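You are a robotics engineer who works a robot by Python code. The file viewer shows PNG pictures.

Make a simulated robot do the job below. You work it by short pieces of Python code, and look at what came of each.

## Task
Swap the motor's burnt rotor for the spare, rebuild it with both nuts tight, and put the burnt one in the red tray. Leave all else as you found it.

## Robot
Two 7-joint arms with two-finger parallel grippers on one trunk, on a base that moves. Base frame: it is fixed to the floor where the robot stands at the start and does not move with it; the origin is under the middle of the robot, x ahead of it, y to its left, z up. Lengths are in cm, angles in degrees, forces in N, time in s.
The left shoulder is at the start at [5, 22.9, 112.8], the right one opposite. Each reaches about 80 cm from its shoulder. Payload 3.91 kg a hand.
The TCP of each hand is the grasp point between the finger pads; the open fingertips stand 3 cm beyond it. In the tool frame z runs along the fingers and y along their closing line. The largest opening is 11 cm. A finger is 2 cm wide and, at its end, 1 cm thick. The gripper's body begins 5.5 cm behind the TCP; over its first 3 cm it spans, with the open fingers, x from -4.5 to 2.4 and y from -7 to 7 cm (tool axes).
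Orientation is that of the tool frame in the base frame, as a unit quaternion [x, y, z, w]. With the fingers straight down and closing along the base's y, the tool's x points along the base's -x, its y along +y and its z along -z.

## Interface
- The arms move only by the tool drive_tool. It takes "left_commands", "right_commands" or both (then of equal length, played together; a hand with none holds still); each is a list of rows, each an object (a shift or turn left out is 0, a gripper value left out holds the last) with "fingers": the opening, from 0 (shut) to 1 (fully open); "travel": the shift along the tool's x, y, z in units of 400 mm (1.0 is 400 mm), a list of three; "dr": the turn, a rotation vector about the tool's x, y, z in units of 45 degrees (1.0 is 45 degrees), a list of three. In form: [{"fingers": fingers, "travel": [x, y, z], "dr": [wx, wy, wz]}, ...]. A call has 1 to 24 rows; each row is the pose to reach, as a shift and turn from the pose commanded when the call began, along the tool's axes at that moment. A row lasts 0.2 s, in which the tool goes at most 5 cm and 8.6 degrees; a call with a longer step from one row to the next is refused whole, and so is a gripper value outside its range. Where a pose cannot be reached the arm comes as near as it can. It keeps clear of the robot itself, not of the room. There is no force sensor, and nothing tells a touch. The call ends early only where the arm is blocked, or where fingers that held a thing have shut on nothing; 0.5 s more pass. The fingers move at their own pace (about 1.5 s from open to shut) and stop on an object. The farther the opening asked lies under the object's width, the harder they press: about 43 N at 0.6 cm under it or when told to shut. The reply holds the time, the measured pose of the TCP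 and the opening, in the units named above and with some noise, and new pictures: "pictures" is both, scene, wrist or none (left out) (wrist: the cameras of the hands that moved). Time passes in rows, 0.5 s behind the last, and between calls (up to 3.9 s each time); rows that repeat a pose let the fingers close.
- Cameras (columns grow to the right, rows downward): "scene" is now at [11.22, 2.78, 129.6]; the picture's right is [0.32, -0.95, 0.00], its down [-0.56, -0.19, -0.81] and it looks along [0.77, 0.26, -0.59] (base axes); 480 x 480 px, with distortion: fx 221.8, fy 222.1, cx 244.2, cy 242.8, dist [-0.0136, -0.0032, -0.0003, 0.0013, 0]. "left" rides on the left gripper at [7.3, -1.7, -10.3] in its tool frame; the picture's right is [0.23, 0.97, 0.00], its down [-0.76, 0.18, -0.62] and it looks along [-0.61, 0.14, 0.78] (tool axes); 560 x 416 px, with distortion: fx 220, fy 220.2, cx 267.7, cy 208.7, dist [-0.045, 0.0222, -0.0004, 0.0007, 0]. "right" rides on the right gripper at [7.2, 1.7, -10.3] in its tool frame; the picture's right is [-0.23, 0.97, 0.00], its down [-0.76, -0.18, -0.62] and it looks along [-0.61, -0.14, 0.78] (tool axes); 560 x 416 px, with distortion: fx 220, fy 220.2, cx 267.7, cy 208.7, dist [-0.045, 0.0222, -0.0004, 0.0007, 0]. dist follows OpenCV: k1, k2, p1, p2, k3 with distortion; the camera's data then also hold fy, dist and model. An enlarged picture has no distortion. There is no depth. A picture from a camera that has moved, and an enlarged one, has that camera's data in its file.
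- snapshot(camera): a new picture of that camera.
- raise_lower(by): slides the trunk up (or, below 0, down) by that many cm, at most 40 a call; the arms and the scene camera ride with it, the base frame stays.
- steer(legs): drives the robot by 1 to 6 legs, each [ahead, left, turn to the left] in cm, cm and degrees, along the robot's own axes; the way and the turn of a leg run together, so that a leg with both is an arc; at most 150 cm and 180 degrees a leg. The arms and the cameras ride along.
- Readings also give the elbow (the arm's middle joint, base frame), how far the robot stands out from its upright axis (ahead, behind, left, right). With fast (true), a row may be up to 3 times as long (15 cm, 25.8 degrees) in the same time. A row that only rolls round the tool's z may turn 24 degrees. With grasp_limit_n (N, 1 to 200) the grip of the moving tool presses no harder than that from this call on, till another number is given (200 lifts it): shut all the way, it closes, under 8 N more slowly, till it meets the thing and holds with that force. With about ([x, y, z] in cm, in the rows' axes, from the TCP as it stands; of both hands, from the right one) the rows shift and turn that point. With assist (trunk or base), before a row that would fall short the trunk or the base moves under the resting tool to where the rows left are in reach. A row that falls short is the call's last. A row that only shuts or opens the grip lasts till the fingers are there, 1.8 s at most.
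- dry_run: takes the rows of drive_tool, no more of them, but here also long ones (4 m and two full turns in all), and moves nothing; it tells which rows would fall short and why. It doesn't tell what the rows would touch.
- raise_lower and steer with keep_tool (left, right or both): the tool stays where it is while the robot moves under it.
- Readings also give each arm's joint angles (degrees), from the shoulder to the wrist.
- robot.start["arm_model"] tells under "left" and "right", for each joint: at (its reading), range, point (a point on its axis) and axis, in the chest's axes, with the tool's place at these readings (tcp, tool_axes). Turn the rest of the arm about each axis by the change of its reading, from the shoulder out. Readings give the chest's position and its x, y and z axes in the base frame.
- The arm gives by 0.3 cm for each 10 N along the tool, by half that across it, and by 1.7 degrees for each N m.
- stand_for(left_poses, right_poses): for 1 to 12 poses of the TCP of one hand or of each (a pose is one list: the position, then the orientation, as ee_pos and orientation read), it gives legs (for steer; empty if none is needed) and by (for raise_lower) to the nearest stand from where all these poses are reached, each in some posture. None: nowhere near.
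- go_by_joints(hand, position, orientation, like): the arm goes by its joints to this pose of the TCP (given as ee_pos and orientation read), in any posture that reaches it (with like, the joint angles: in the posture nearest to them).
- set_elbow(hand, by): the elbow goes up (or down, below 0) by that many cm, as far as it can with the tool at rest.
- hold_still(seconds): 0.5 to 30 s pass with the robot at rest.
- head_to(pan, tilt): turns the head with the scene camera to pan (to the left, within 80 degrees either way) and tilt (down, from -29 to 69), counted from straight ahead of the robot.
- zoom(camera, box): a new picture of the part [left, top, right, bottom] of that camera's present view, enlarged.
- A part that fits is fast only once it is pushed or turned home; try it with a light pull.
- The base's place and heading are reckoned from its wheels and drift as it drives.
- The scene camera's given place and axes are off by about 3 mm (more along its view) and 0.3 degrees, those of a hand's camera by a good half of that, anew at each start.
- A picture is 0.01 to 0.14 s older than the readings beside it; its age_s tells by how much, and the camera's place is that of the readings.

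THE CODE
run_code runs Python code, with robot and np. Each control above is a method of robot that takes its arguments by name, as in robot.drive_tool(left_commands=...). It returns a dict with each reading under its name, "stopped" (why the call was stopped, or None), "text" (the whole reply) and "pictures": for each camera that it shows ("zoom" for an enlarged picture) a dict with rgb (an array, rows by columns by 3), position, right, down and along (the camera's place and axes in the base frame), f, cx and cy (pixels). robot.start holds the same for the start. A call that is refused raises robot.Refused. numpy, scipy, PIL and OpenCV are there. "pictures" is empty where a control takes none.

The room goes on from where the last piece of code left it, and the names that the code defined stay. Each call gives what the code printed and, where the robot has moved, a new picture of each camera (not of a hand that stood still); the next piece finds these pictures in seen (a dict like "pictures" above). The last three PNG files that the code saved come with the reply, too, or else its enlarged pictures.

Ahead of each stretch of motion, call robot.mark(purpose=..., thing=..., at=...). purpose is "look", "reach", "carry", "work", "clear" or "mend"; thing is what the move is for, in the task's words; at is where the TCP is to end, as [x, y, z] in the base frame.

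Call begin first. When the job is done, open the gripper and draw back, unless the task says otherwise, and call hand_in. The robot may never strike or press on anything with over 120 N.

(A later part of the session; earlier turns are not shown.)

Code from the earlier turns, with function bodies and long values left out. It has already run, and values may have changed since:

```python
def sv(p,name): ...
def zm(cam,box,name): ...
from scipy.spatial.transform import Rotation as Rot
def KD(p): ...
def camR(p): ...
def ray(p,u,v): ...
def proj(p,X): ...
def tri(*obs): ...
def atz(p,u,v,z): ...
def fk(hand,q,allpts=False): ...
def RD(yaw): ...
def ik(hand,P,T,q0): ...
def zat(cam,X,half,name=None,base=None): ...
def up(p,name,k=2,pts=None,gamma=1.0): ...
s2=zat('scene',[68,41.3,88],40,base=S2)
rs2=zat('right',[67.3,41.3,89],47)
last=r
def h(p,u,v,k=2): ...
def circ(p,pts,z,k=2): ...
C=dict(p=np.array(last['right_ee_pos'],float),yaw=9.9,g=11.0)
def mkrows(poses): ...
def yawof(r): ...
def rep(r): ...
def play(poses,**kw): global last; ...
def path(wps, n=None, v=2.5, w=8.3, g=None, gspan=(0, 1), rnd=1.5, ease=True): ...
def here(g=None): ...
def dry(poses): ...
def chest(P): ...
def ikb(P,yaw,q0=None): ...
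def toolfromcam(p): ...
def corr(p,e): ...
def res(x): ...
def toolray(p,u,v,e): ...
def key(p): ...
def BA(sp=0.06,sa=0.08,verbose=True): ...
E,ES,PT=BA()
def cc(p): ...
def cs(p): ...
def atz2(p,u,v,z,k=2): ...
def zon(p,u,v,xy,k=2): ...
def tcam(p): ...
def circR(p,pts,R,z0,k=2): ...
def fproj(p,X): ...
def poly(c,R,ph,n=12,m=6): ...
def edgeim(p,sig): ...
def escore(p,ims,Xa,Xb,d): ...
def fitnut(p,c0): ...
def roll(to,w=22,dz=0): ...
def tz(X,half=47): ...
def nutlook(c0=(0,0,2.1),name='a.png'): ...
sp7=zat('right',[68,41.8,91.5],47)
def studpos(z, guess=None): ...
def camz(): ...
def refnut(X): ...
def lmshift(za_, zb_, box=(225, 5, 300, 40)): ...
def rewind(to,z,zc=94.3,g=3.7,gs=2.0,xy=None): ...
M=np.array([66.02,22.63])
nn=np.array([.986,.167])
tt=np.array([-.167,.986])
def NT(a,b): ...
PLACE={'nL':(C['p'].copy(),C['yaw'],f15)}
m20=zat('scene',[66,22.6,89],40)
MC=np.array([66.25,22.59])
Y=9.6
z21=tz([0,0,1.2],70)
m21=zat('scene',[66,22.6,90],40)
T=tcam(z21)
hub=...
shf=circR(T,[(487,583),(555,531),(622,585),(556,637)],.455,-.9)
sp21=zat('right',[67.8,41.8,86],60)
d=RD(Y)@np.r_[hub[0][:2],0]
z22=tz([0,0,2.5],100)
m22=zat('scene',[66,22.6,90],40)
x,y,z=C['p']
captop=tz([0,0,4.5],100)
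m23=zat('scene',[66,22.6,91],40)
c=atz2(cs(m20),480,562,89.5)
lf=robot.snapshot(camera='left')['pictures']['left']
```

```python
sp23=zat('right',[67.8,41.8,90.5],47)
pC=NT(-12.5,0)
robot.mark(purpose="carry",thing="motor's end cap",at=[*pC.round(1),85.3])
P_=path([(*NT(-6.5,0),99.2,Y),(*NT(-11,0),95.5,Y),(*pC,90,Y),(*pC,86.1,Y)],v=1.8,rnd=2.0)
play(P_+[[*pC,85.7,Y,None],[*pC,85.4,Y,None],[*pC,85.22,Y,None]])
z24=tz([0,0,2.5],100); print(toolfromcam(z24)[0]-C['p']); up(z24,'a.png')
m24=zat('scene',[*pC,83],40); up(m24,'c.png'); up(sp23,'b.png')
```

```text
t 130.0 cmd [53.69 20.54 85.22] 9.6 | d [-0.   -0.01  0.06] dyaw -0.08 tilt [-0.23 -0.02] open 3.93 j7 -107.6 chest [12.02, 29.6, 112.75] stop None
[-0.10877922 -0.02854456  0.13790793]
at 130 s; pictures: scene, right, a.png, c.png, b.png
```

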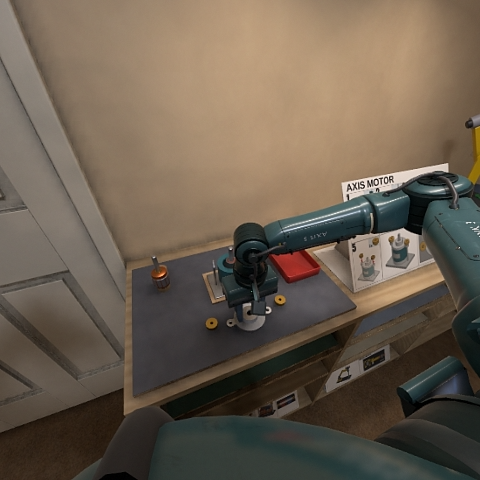

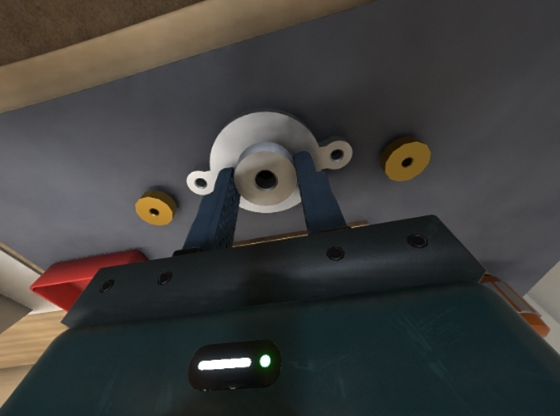

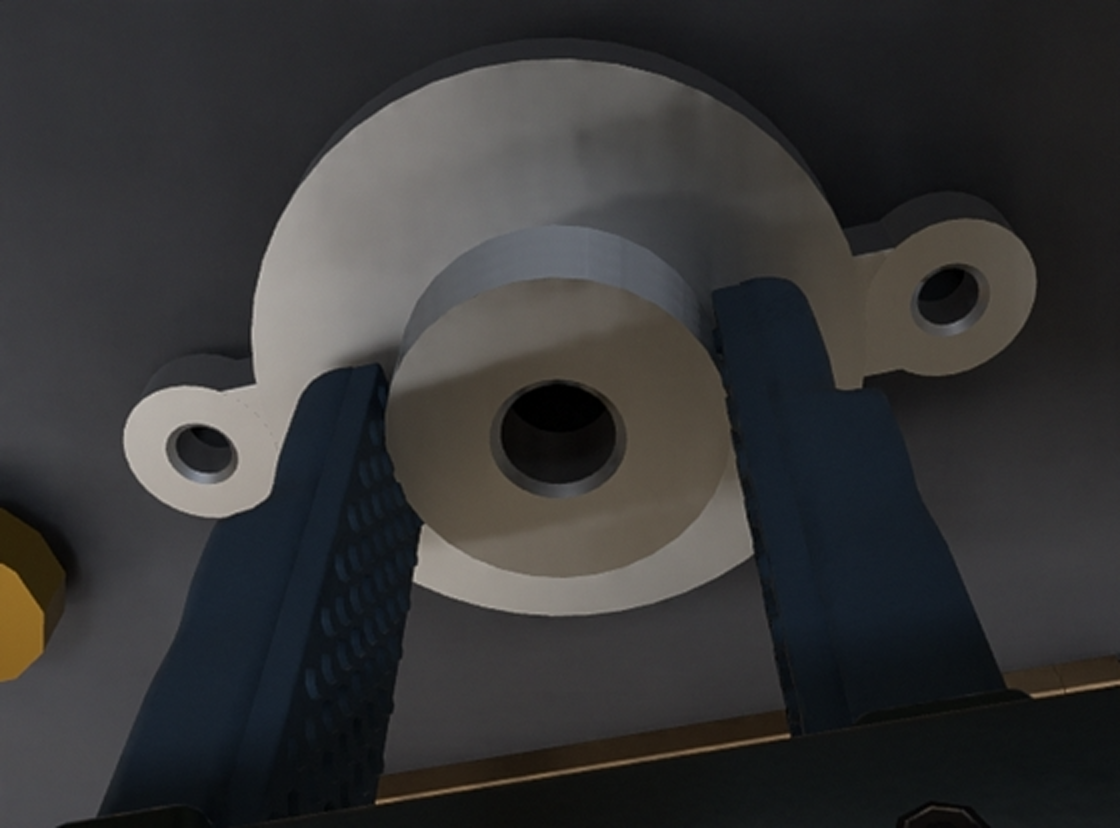

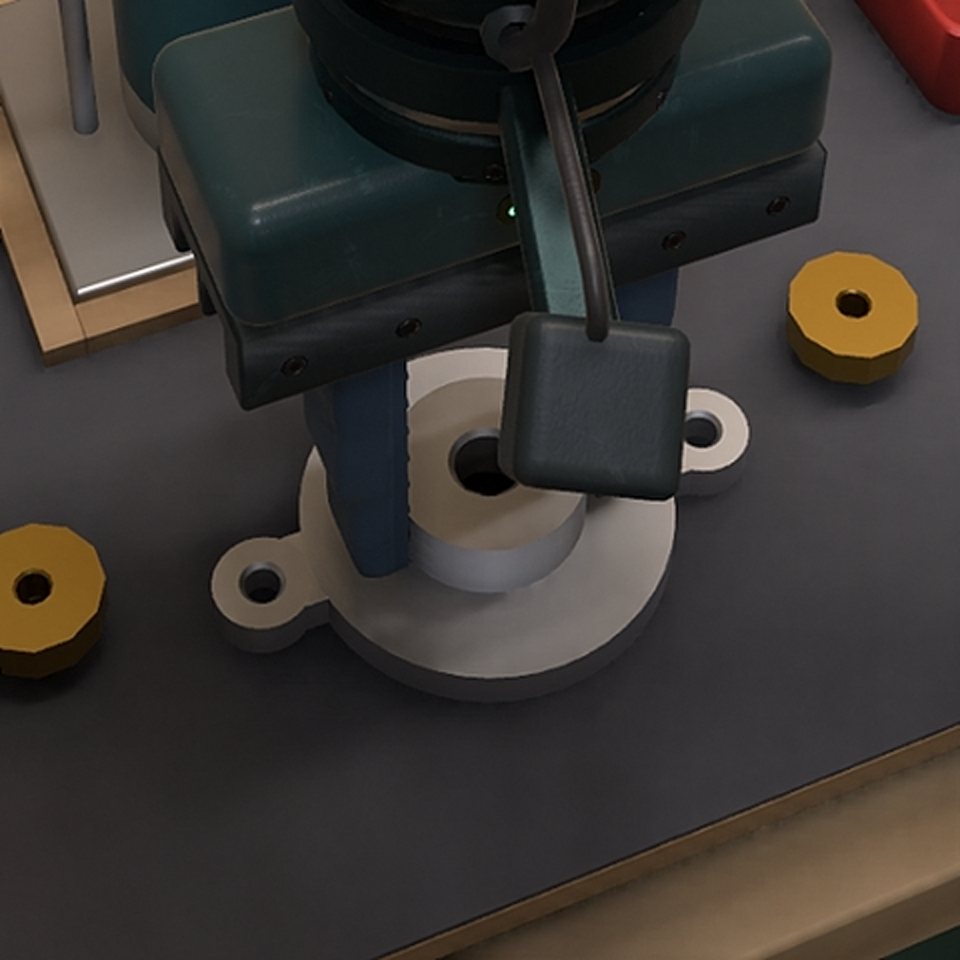

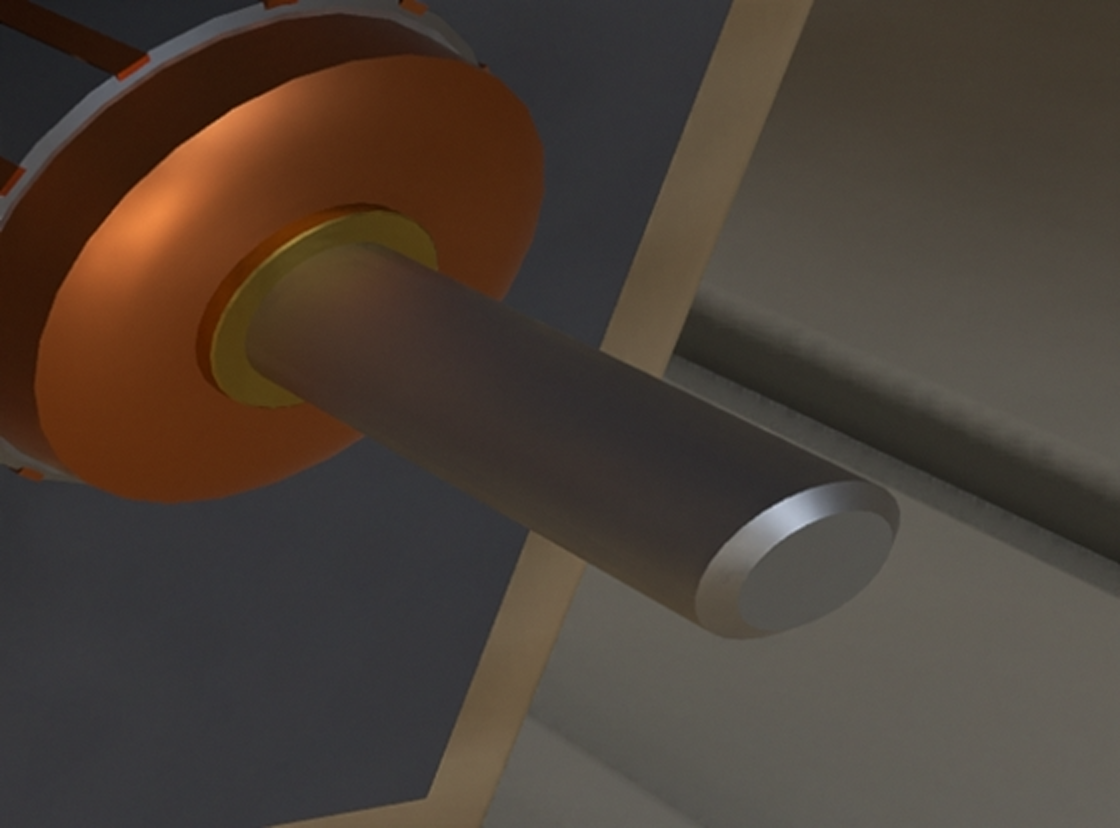

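```python
bz=zon(cs(m23),483.5,513,M); print('bearing top',bz,circ(cs(m23),[(419,516),(483,556),(548,511),(530,541),(440,546),(440,483),(525,480)],bz)[0])
c=atz2(cs(m23),483,556,bz); print('bearing bottom',zon(cs(m23),484,584,c))
print('stud tops',zon(cs(m23),266,523,PT['sL']),zon(cs(m23),685,412,PT['sR']))
print('housing top',circ(cs(m23),[(314,550),(490,663),(656,535),(380,637),(610,620),(380,455),(600,452)],88.63)[0],circ(cs(m23),[(375,545),(487,617),(594,537),(410,597),(565,593),(405,490),(560,487)],88.63)[0])
play([here(5.0)])
z25=tz([0,0,2.5],100); PLACE['cap']=(C['p'].copy(),C['yaw']); print('cap moved px',lmshift(z24,z25,(200,12,360,50)))
robot.mark(purpose="reach",thing="bearing",at=[66.0,22.6,91.8])
x,y,z=C['p']
play(path([(x,y,90,Y),(*NT(-7,0),96.5,Y),(66.3,22.57,96.5,Y),(66.3,22.57,91.75,Y)],v=1.9,rnd=1.8,g=4.0,gspan=(.2,.7)))
z26=tz([0,0,1.0],60); up(z26,'a.png',gamma=.7)
m26=zat('scene',[66,22.6,90],40); up(m26,'c.png')
```

```text
bearing top 89.49943841794466 [66.043 22.655  1.407]
bearing bottom 88.65963143780871
stud tops 90.86760797062553 90.9147577292235
housing top [66.146 22.604  3.819] [66.103 22.649  2.448]
t 130.5 cmd [53.69 20.54 85.22] 9.6 | d [ 0.01 -0.    0.07] dyaw -0.08 tilt [-0.23 -0.02] open 5.03 j7 -107.7 chest [12.01, 29.61, 112.75] stop None
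cap moved px (1, 1.0)
t 134.2 cmd [66.3  22.57 91.75] 9.6 | d [-0.06 -0.08  0.02] dyaw -0.08 tilt [-0.35  0.09] open 4.13 j7 -128.7 chest [11.93, 29.67, 112.75] stop None
at 134 s; pictures: scene, right, a.png, c.png
```

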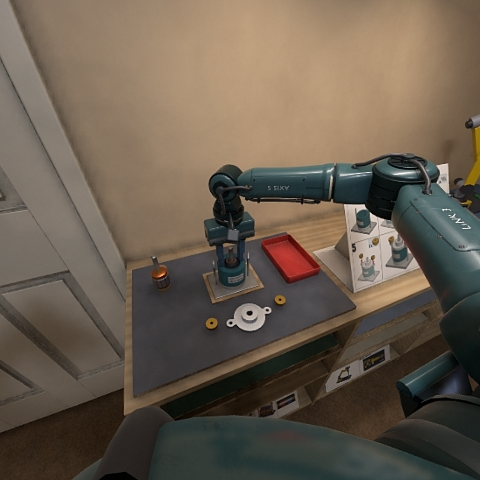

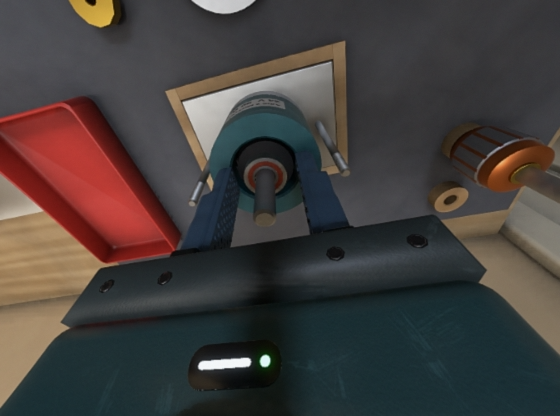

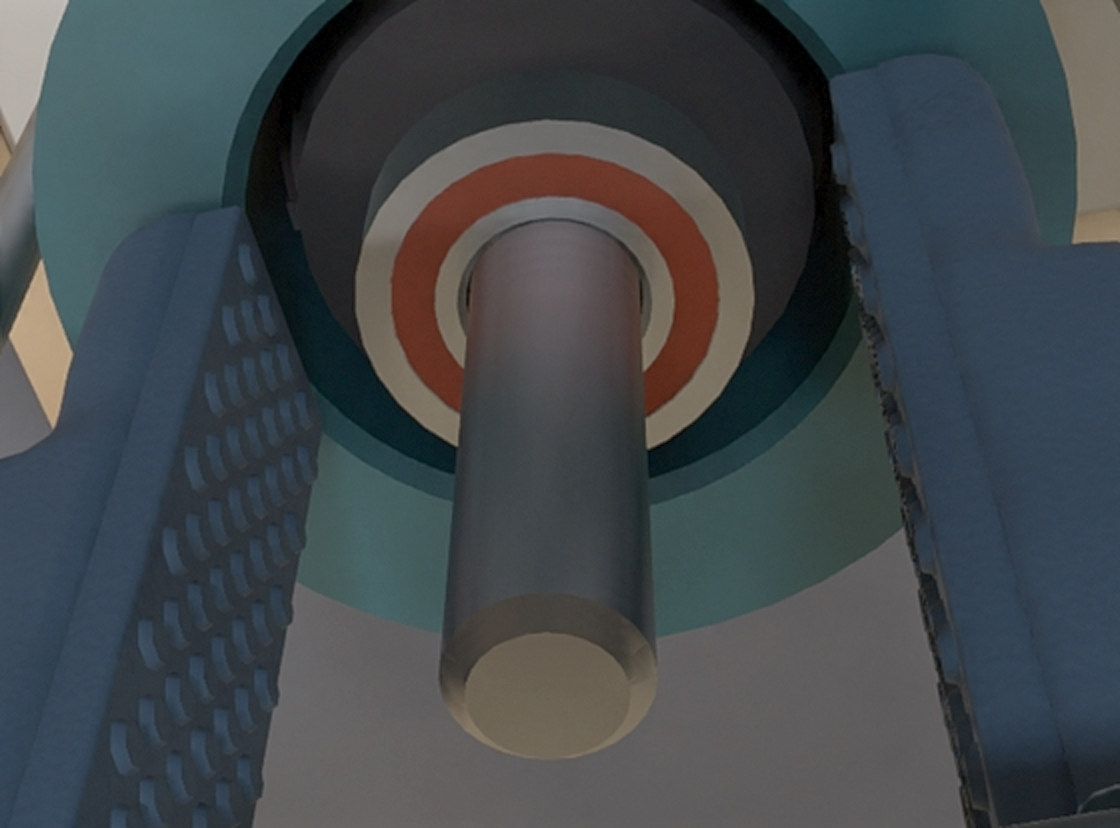

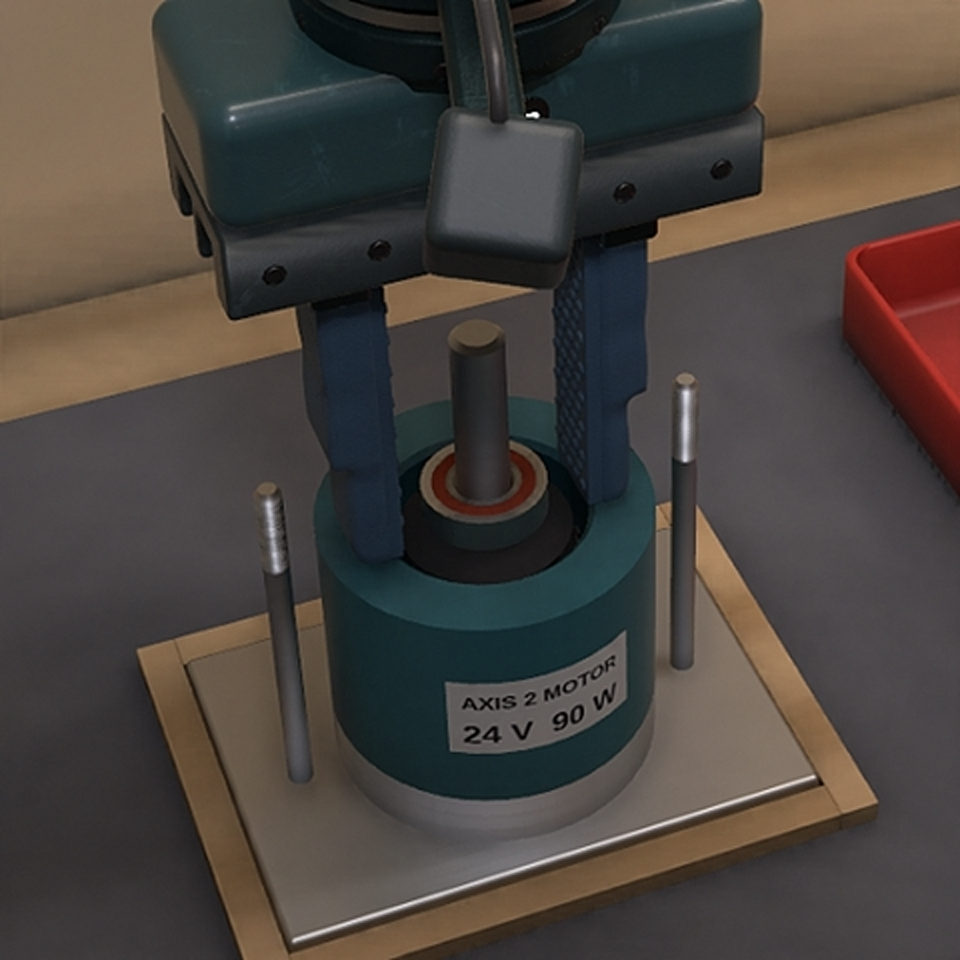

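```python
T=tcam(z26)
br=circR(T,[(355,292),(400,175),(550,119),(690,165),(754,295),(720,395),(400,410)],1.407,2.3)
shf=circR(T,[(465,693),(548,632),(631,695),(548,758)],.455,-1.9); print(br[:2],shf[:2])
print(atz2(T,548,695,-1.88),circ(T,[(355,292),(400,175),(550,119),(690,165),(754,295),(720,395),(400,410)],2.32)[0])
x,y,z=C['p']
robot.mark(purpose="work",thing="bearing",at=[66.0,22.6,98.0])
play([[x,y-.03,z,Y,3.4],[x,y-.03,z,Y,2.1]])
BRG=C['p'].copy(); brref=tz([0,0,1.0],60); mbr=zat('scene',[66,22.6,90],40)
play(path([(x,y-.03,z+1.0,Y)],n=5))
z27=tz([0,0,1.0],60); up(z27,'a.png',gamma=.7)
m27=zat('scene',[66,22.6,90],40); up(m27,'c.png')
```

```text
(array([ 0.147, -0.026,  2.146]), 0.025) (array([ 0.062, -0.036, -1.891]), 0.002)
[ 0.06397865 -0.03597914 -1.88      ] [ 0.048 -0.052  1.427]
t 135.3 cmd [66.3  22.54 91.75] 9.6 | d [-0.06 -0.05  0.01] dyaw -0.08 tilt [-0.35  0.09] open 2.7 j7 -128.7 chest [11.93, 29.67, 112.75] stop None
t 136.6 cmd [66.3  22.54 92.75] 9.6 | d [-0.07  0.13  0.12] dyaw -0.08 tilt [-0.24  0.1 ] open 2.67 j7 -128.7 chest [11.94, 29.67, 112.75] stop None
at 137 s; pictures: scene, right, a.png, c.png
```

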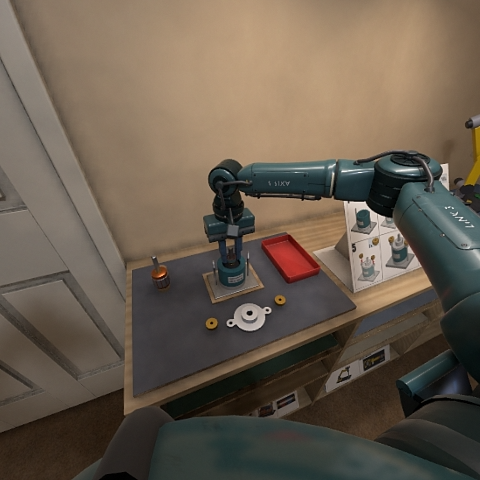

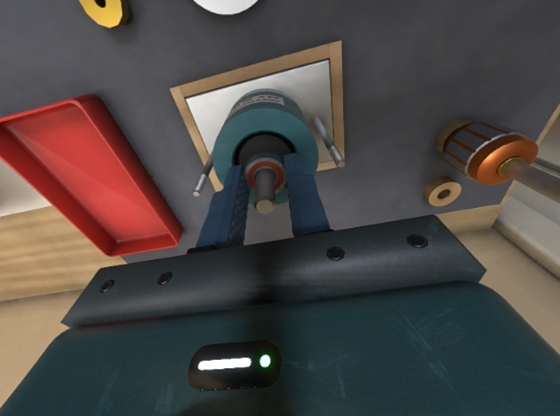

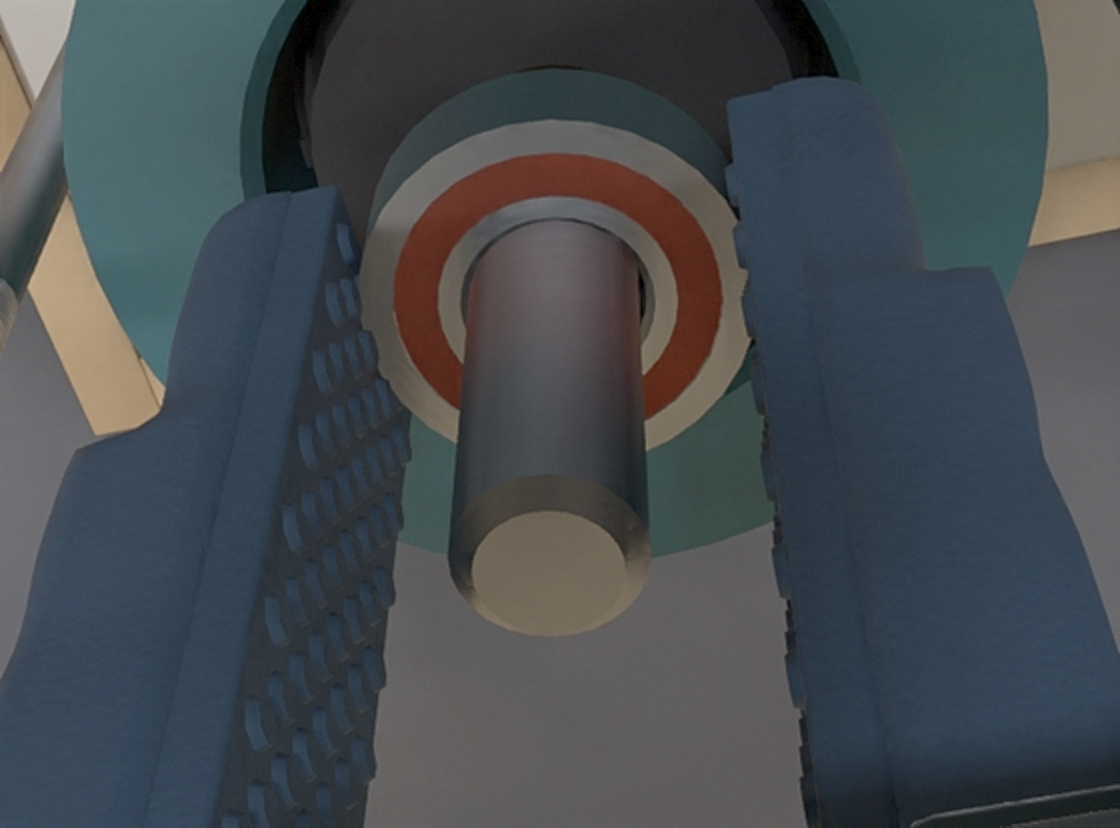

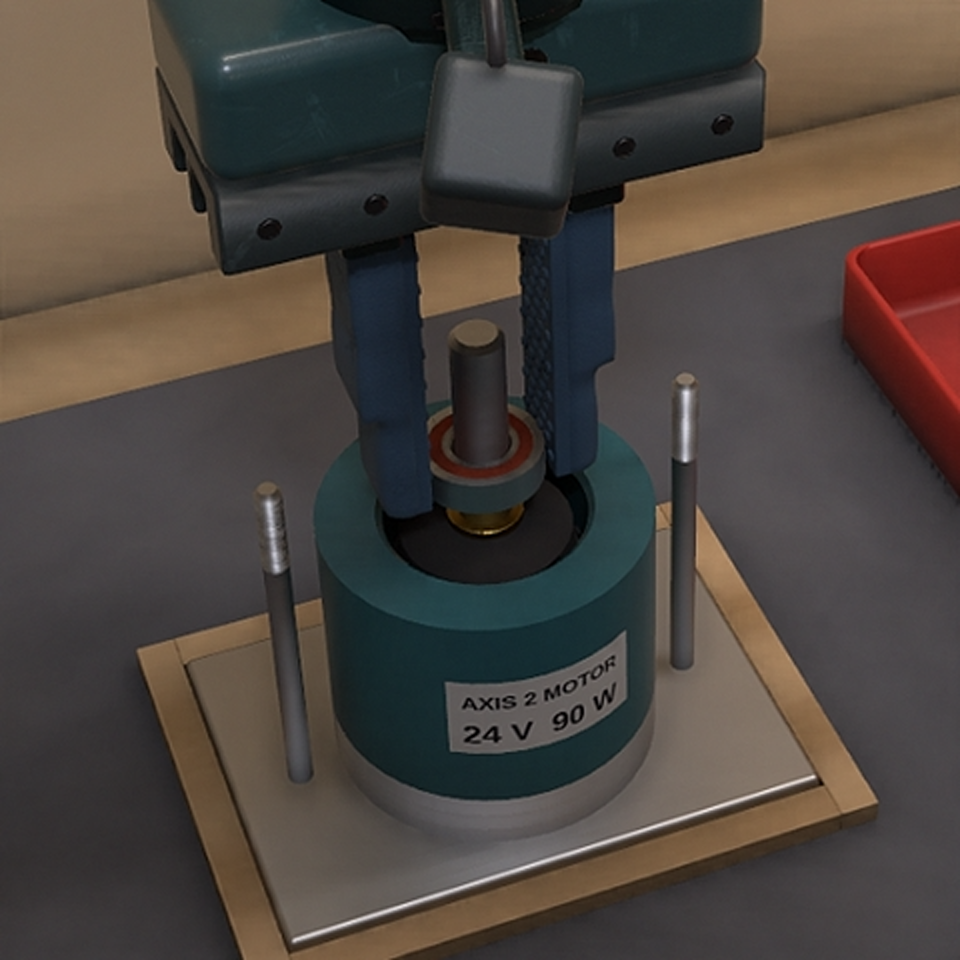

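```python
pB=NT(-11,15.3)
robot.mark(purpose="carry",thing="bearing",at=[*pB.round(1),84.25])
x,y,z=C['p']
P_=path([(x,y,99.2,Y),(*NT(-7.5,9),96,Y),(*pB,90,Y),(*pB,84.9,Y)],n=21,v=1.8,rnd=1.6)
print(np.array([q[:3] for q in P_]).round(2)[:8])
play(P_+[[*pB,84.5,Y,None],[*pB,84.28,Y,None],[*pB,84.15,Y,None]])
z28=tz([0,0,1.0],60); print(toolfromcam(z28)[0]-C['p'])
play([here(4.0)])
z29=tz([0,0,1.0],60); PLACE['br']=(C['p'].copy(),C['yaw']); print('moved px',lmshift(z28,z29,(230,40,330,100)))
up(z29,'a.png',gamma=.7)
m29=zat('scene',[66,22.6,89],40); up(m29,'c.png')
t29=zat('scene',[71,4,83],40); up(t29,'b.png')
```

```text
[[66.3  22.54 93.36]
 [66.3  22.54 94.66]
 [66.3  22.54 96.4 ]
 [66.25 22.59 98.04]
 [65.67 23.07 98.8 ]
 [64.52 24.03 98.58]
 [63.24 25.11 98.13]
 [61.95 26.19 97.68]]
t 141.8 cmd [52.62 35.88 84.15] 9.6 | d [-0.06 -0.08  0.05] dyaw -0.08 tilt [-0.23 -0.02] open 2.67 j7 -97.2 chest [11.94, 29.65, 112.75] stop None
[-0.13263484 -0.05412091  0.10266125]
t 142.8 cmd [52.62 35.88 84.15] 9.6 | d [-0.07 -0.08  0.04] dyaw -0.08 tilt [-0.23 -0.02] open 3.97 j7 -97.2 chest [11.94, 29.65, 112.75] stop None
moved px (1, 0.99)
at 143 s; pictures: scene, right, a.png, c.png, b.png
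```

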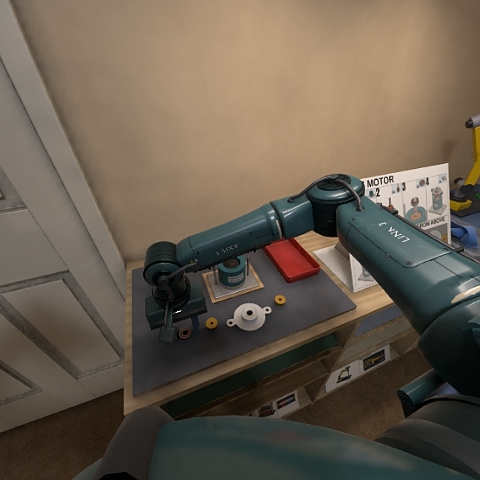

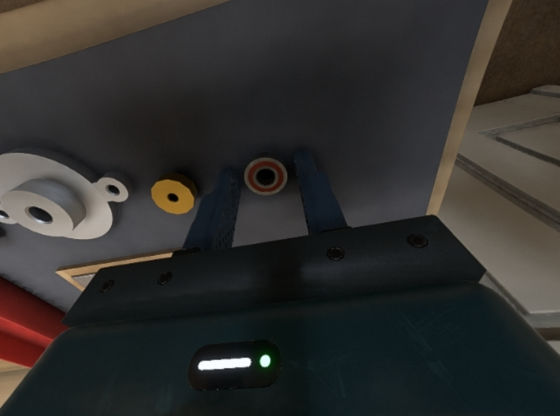

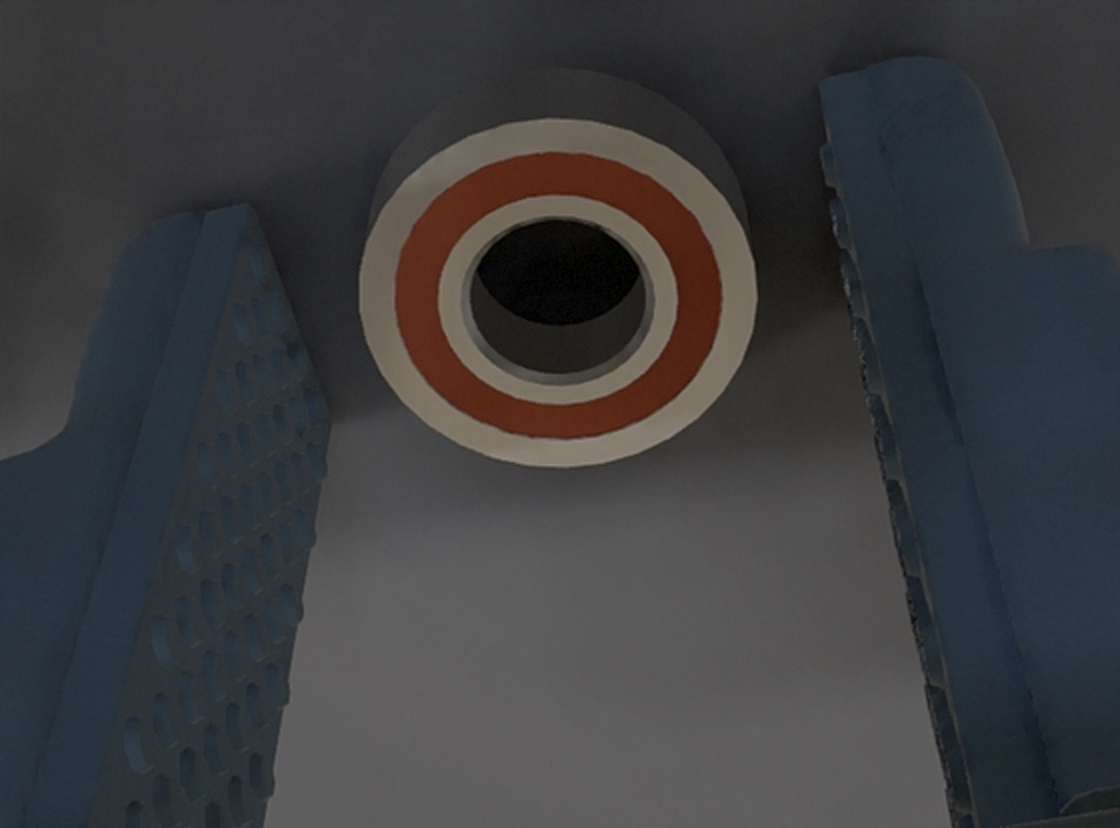

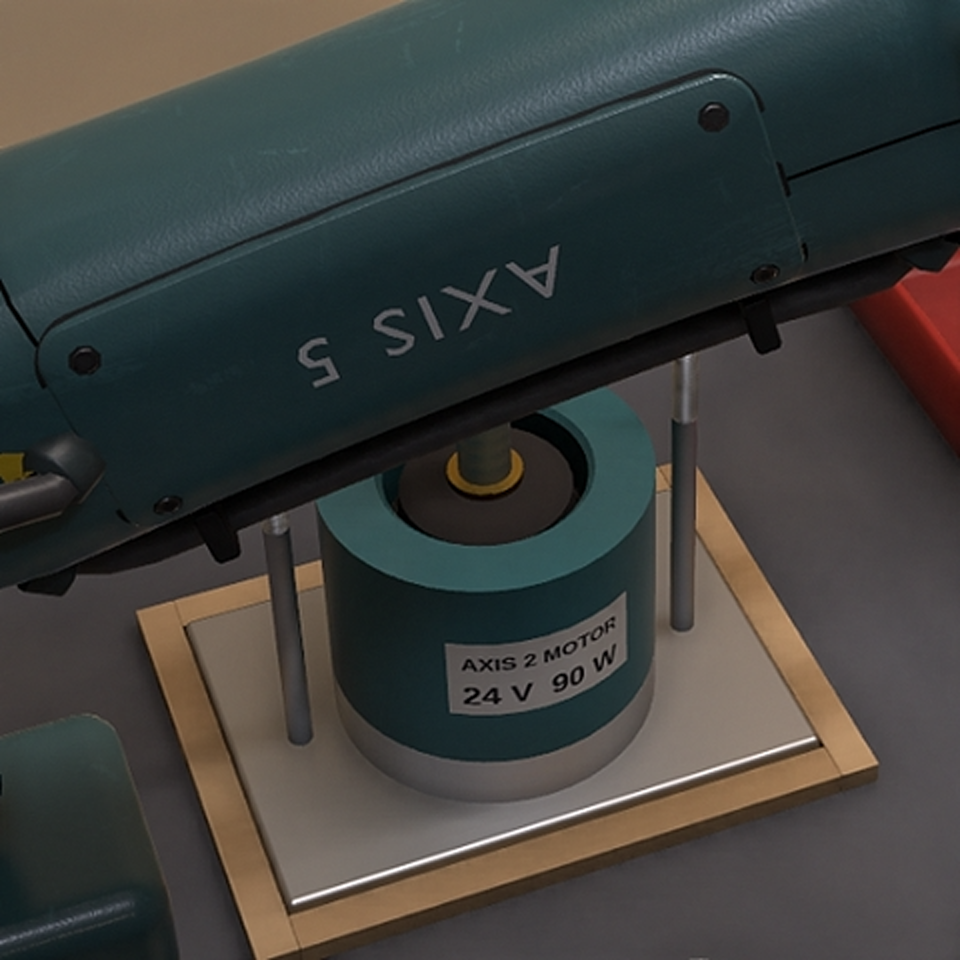

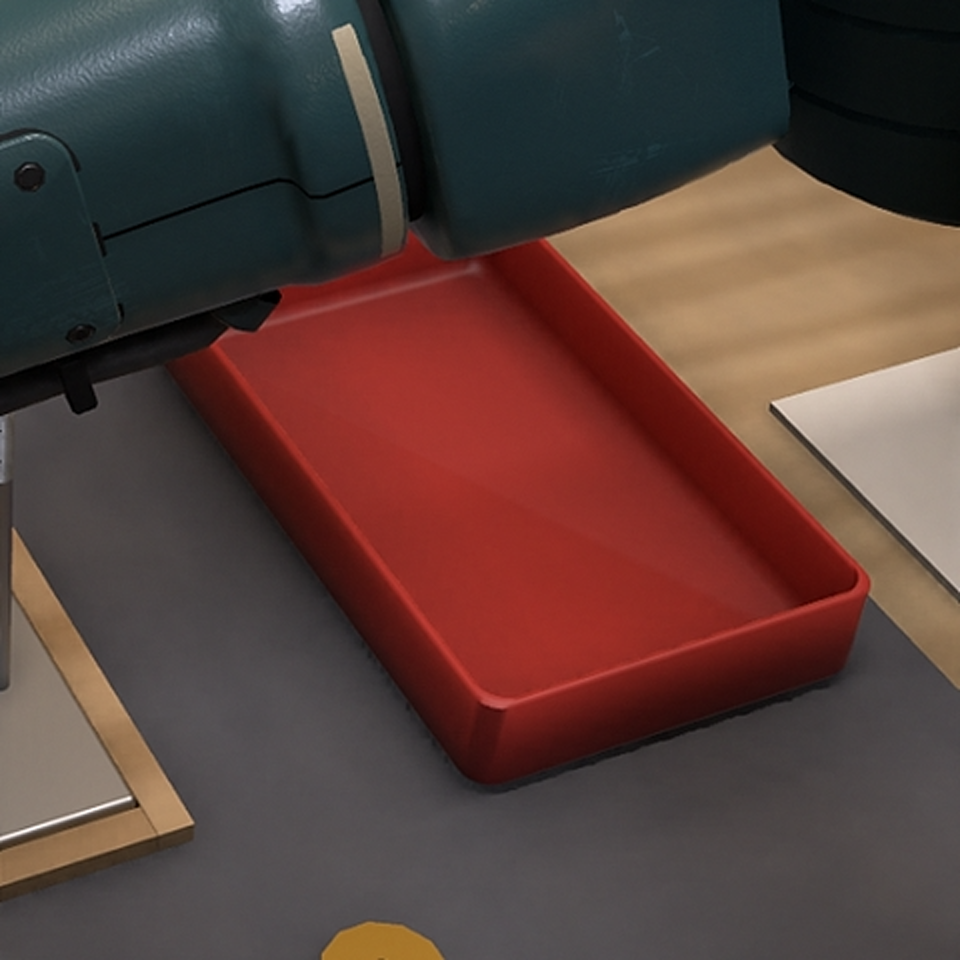

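```python
SP=tri(h(cc(sp7),361,602),h(cc(rs2),649,645),h(cs(s2),413,299),h(cc(sp23),816,571)); print(SP); SP=SP[0]
def zside(p,u,v,c,R):
    o,d=ray(*h(p,u,v)); w=o[:2]-c[:2]; a=d[:2]@d[:2]; b=w@d[:2]; t=(-b-np.sqrt(b*b-a*(w@w-R*R)))/a; return round(o[2]+t*d[2],2)
print('lam top',zside(cs(s2),493,588,SP,2.17),'lam bottom',zside(cs(s2),520,672,SP,2.17),'cu bottom',zside(cs(s2),522,689,SP,1.95),'ring bottom',zside(cs(s2),525,731,SP,1.6))
print(circ(cc(rs2),[(398,357),(410,292),(462,235),(541,201),(622,204),(688,243),(714,302)],86.6)[0])
print('empty ring top',tri(h(cc(sp21),135,765),h(cc(rs2),531,502)))
b=atz2(cs(t29),487,786,81.05); print('tray foot',b,'rim z',zon(cs(t29),492,708,b))
for z in (83.7,):
    for uv in ((492,708),(870,585)): q=atz2(cs(t29),*uv,z); print(q.round(1),((q[:2]-M)@nn).round(1),((q[:2]-M)@tt).round(1))
    for uv in ((852,287),): q=atz2(cs(m23),*uv,z); print(q.round(1),((q[:2]-M)@nn).round(1),((q[:2]-M)@tt).round(1))
C['th']=0.
def RT(yaw,th): return RD(yaw)@Rot.from_euler('y',-th,degrees=True).as_matrix()
GZ=1.2
def trows(poses):   # poses: grip point x,y,z, pitch, opening; yaw stays
    R0=RT(C['yaw'],C['th']); rows=[]
    for x,y,z,th,g in poses:
        P=np.array([x,y,z])-RT(C['yaw'],th)[:,2]*GZ
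        row={'travel':(R0.T@(P-C['p'])/40).tolist(),'dr':[0,float(-(th-C['th'])/45),0]}
        if g is not None: row['fingers']=float(np.clip(g/11,0,1))
        rows.append(row)
    return rows,P
def Gpt(): return C['p']+RT(C['yaw'],C['th'])[:,2]*GZ
def tpath(wps,**kw):
    sv_=dict(C); C['p']=Gpt(); C['yaw']=C['th']
    try: return path(wps,**kw)
    finally: C.update(sv_)
def tplay(poses,**kw):
    global last
    rows,P=trows(poses); r=robot.drive_tool(right_commands=rows,**kw); last=r
    C['p']=P; C['th']=poses[-1][3]; gs=[q[4] for q in poses if q[4] is not None]
    if gs: C['g']=gs[-1]
    rep(r); print('  joints',r['right_joint angles'],'elbow',r['right_elbow'])
    if r['stopped']: print(r['text']); raise RuntimeError('stopped')
    return r
MC=np.array([66.27,22.55]); pT=NT(-2.0,-19.3)
test=[[52.62,35.88,90,0,None],[*MC,96,-27,None],[*MC,91.85,-27,None],[*MC,102,-27,None],[*NT(-2,-12),100,20,None],[*pT,92,55,None],[*pT,84.5,55,None],[*NT(-5,-19),92,45,None],[*NT(-2,0),100,0,None],[68,41.7,97,0,None],[68,41.7,91,0,None],[68,41.7,101,0,None]]
print(robot.dry_run(right_commands=trows(test)[0])['text'])
q=np.array(last['right_joint angles'])
for x,y,z,th,g in test:
    R=RT(Y,th); p,A=chest(np.array([x,y,z])-R[:,2]*GZ); q,e=ik('right',p,A@R,q); pts=fk('right',q,True)[2]
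    print(q,e,'elbow',(A.T@pts[3]+last['chest position']).round(0),'wrist',(A.T@pts[5]+last['chest position']).round(0))
```

```text
(array([67.83, 41.77, 92.93]), [0.04, 0.04, 0.03, 0.08])
lam top 86.29 lam bottom 83.54 cu bottom 82.75 ring bottom 80.94
[67.687 41.796  2.193]
empty ring top (array([74.04, 42.64, 82.79]), [0.01, 0.01])
tray foot [61.83141592  7.07611463 81.05      ] rim z 83.67726692668154
[61.9  7.3 83.7] -6.6 -14.5
[63.8 -3.2 83.7] -6.5 -25.1
[79.4 10.1 83.7] 11.1 -14.5
every row is in reach
[  95.1   16.7 -100.4   99.7  -86.6   80.4  -97.5] 0.0 elbow [ 52.   6. 115.] wrist [ 53.  36. 110.]
[  94.4   18.1  -97.4   50.6  -67.9  110.6 -145.1] 0.0 elbow [ 52.   5. 115.] wrist [ 75.  24. 114.]
[  90.7   17.9  -98.7   50.3  -69.4  106.7 -146.2] 0.0 elbow [ 52.   6. 113.] wrist [ 75.  24. 110.]
[ 101.5   16.9 -100.3   48.3  -62.2  115.  -145.4] 0.0 elbow [ 51.   6. 118.] wrist [ 75.  24. 120.]
[ 103.8   60.6  -95.6  108.3  -96.5   80.6 -131.3] 0.0 elbow [ 42. -15. 117.] wrist [ 59.   9. 119.]
[  87.3   82.7 -106.2  123.6 -155.7   42.9 -106.1] 0.0 elbow [ 32. -21. 112.] wrist [ 51.   1. 104.]
[   9.8   69.7  -31.8  117.1 -164.    42.9 -119.2] 0.01 elbow [ 29. -20. 101.] wrist [51.  1. 96.]
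[  17.4   79.4  -26.   126.7 -136.5   57.3 -128.8] 0.0 elbow [ 30. -21. 107.] wrist [ 50.   1. 106.]
[  77.7   30.3  -58.2   89.4 -102.   115.  -126.2] 0.0 elbow [ 50.  -1. 108.] wrist [ 64.  22. 120.]
[  85.6   -6.3  -66.3   43.2 -111.1  102.9 -133.5] 0.0 elbow [ 50.  18. 111.] wrist [ 68.  42. 117.]
[  79.7   -5.6  -68.7   44.1 -113.3   97.6 -133.5] 0.0 elbow [ 50.  18. 108.] wrist [ 68.  42. 111.]
[  90.    -7.6  -64.8   40.4 -109.8  106.  -134.5] 0.0 elbow [ 50.  19. 114.] wrist [ 68.  42. 121.]
at 143 s; pictures: scene
```

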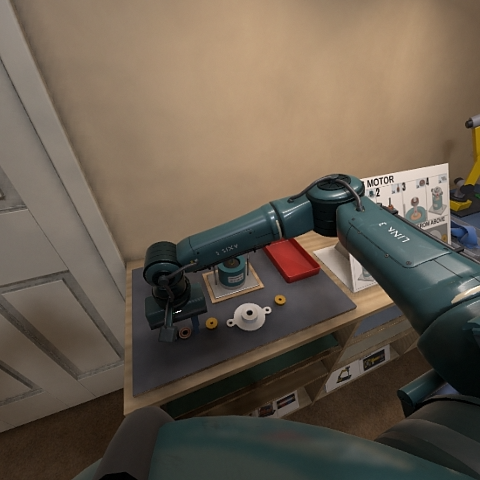

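```python
print('wall n',((atz2(cs(s2),87,370,80.6)[:2]-M)@nn).round(1))
robot.mark(purpose="reach",thing="burnt rotor",at=[66.5,22.7,93.0])
x,y,z=Gpt()
tplay(tpath([(x,y,89,0),(*NT(-6,5),97.5,-15),(*(MC+nn*.6),97,-25),(*MC,91.85,-25)],v=1.9,rnd=1.8,g=2.8,gspan=(.2,.7)))
z30=tz([0,0,1.0],60); up(z30,'a.png',gamma=.7)
m30=zat('scene',[66,22.6,91],40); up(m30,'c.png')
```

```text
wall n 20.9
t 147.3 cmd [66.77 22.63 92.94] 9.6 | d [-0.24  0.06  0.06] dyaw -0.21 tilt [-23.71  -3.97] open 2.76 j7 -144.1 chest [11.93, 29.64, 112.79] stop None
  joints [91.1, 19.7, -98.0, 54.3, -70.3, 104.7, -144.1] elbow [51.65, 4.46, 113.09]
at 147 s; pictures: scene, right, a.png, c.png
```

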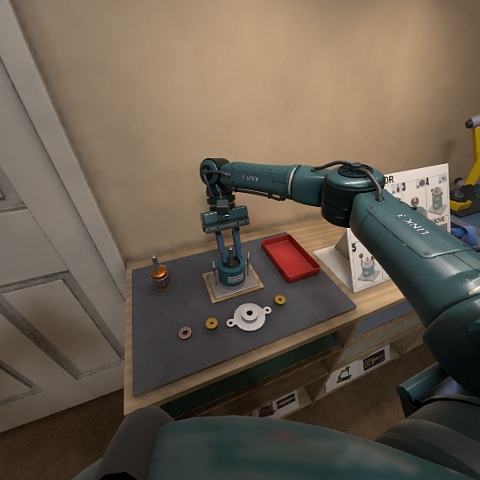

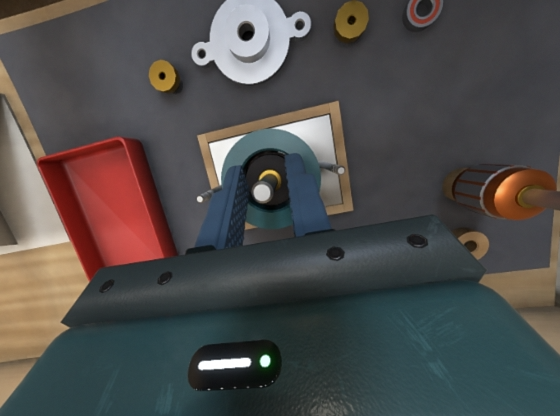

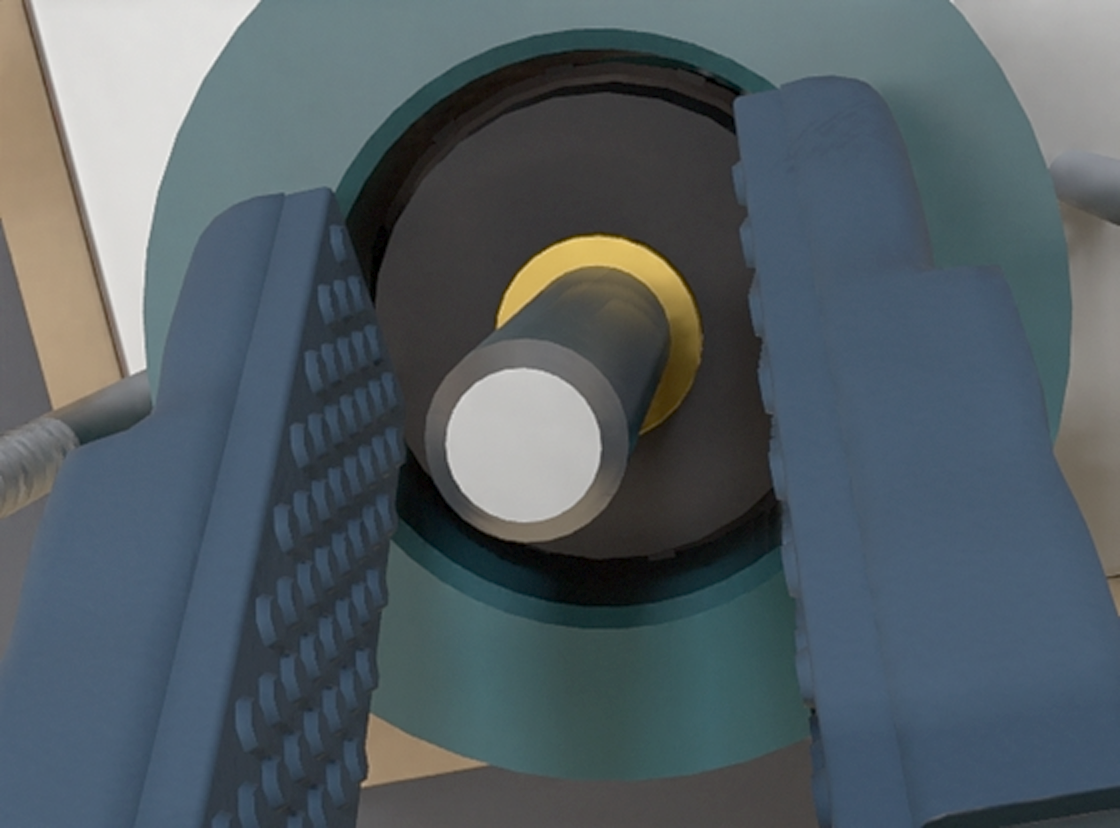

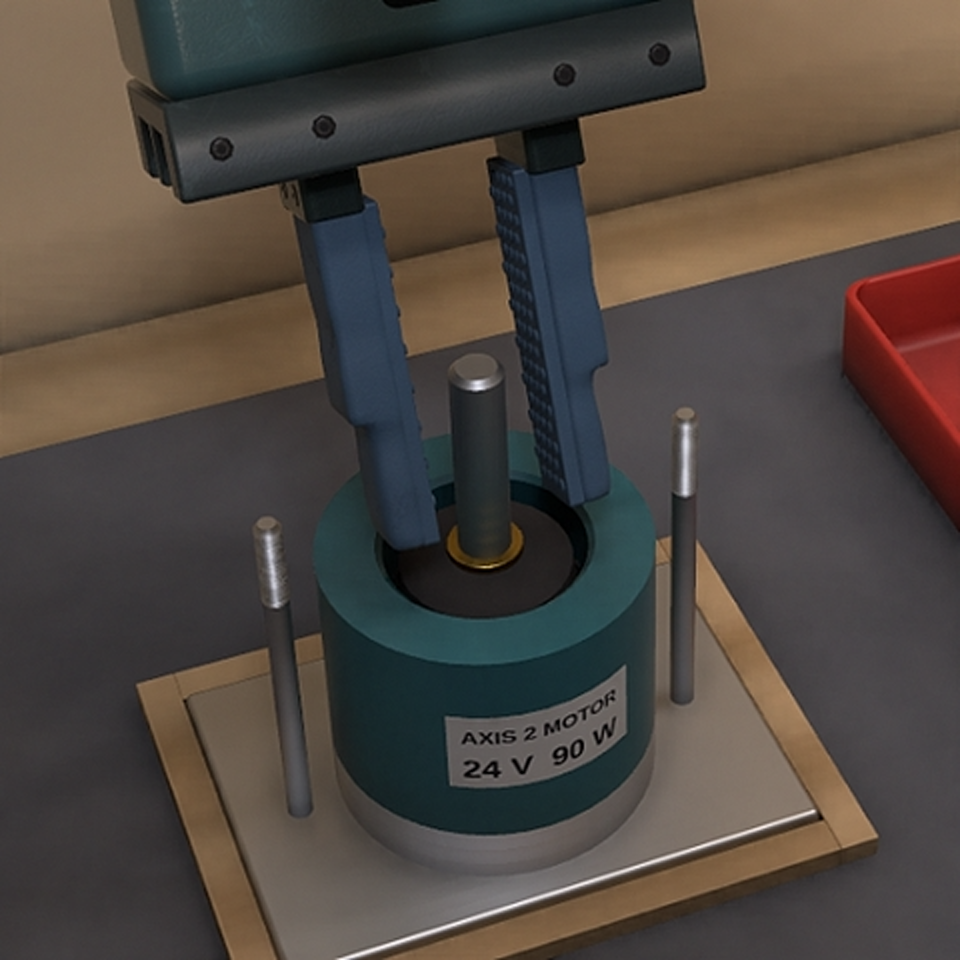

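```python
o,d=ray(*h(tcam(z30),523.5,445)); print('shaft top in tool',(o+d*(-.45-o[2])/d[2]).round(2))
robot.mark(purpose="work",thing="burnt rotor",at=[66.5,22.7,102.5])
x,y,z=Gpt()
tplay([[x,y,z,-25,0.4]])
tplay(tpath([(x,y,z+2.0,-25)],n=6))
m31=zat('scene',[66,22.6,91],40); up(m31,'c.png')
z31=tz([0,0,1.0],60); up(z31,'a.png',gamma=.7)
```

```text
shaft top in tool [ 0.75 -0.03 -0.45]
t 148.0 cmd [66.77 22.63 92.94] 9.6 | d [-0.22  0.04  0.05] dyaw -0.21 tilt [-23.71  -3.97] open 1.18 j7 -144.1 chest [11.94, 29.65, 112.79] stop None
  joints [91.1, 19.7, -98.0, 54.3, -70.3, 104.7, -144.1] elbow [51.65, 4.46, 113.09]
t 149.6 cmd [66.77 22.63 94.94] 9.6 | d [-0.11 -0.   -0.03] dyaw -0.09 tilt [-23.71  -4.  ] open 1.18 j7 -143.7 chest [11.98, 29.64, 112.79] stop None
  joints [92.8, 19.7, -97.3, 54.3, -69.7, 106.7, -143.7] elbow [51.7, 4.54, 113.98]
at 150 s; pictures: scene, right, c.png, a.png
```

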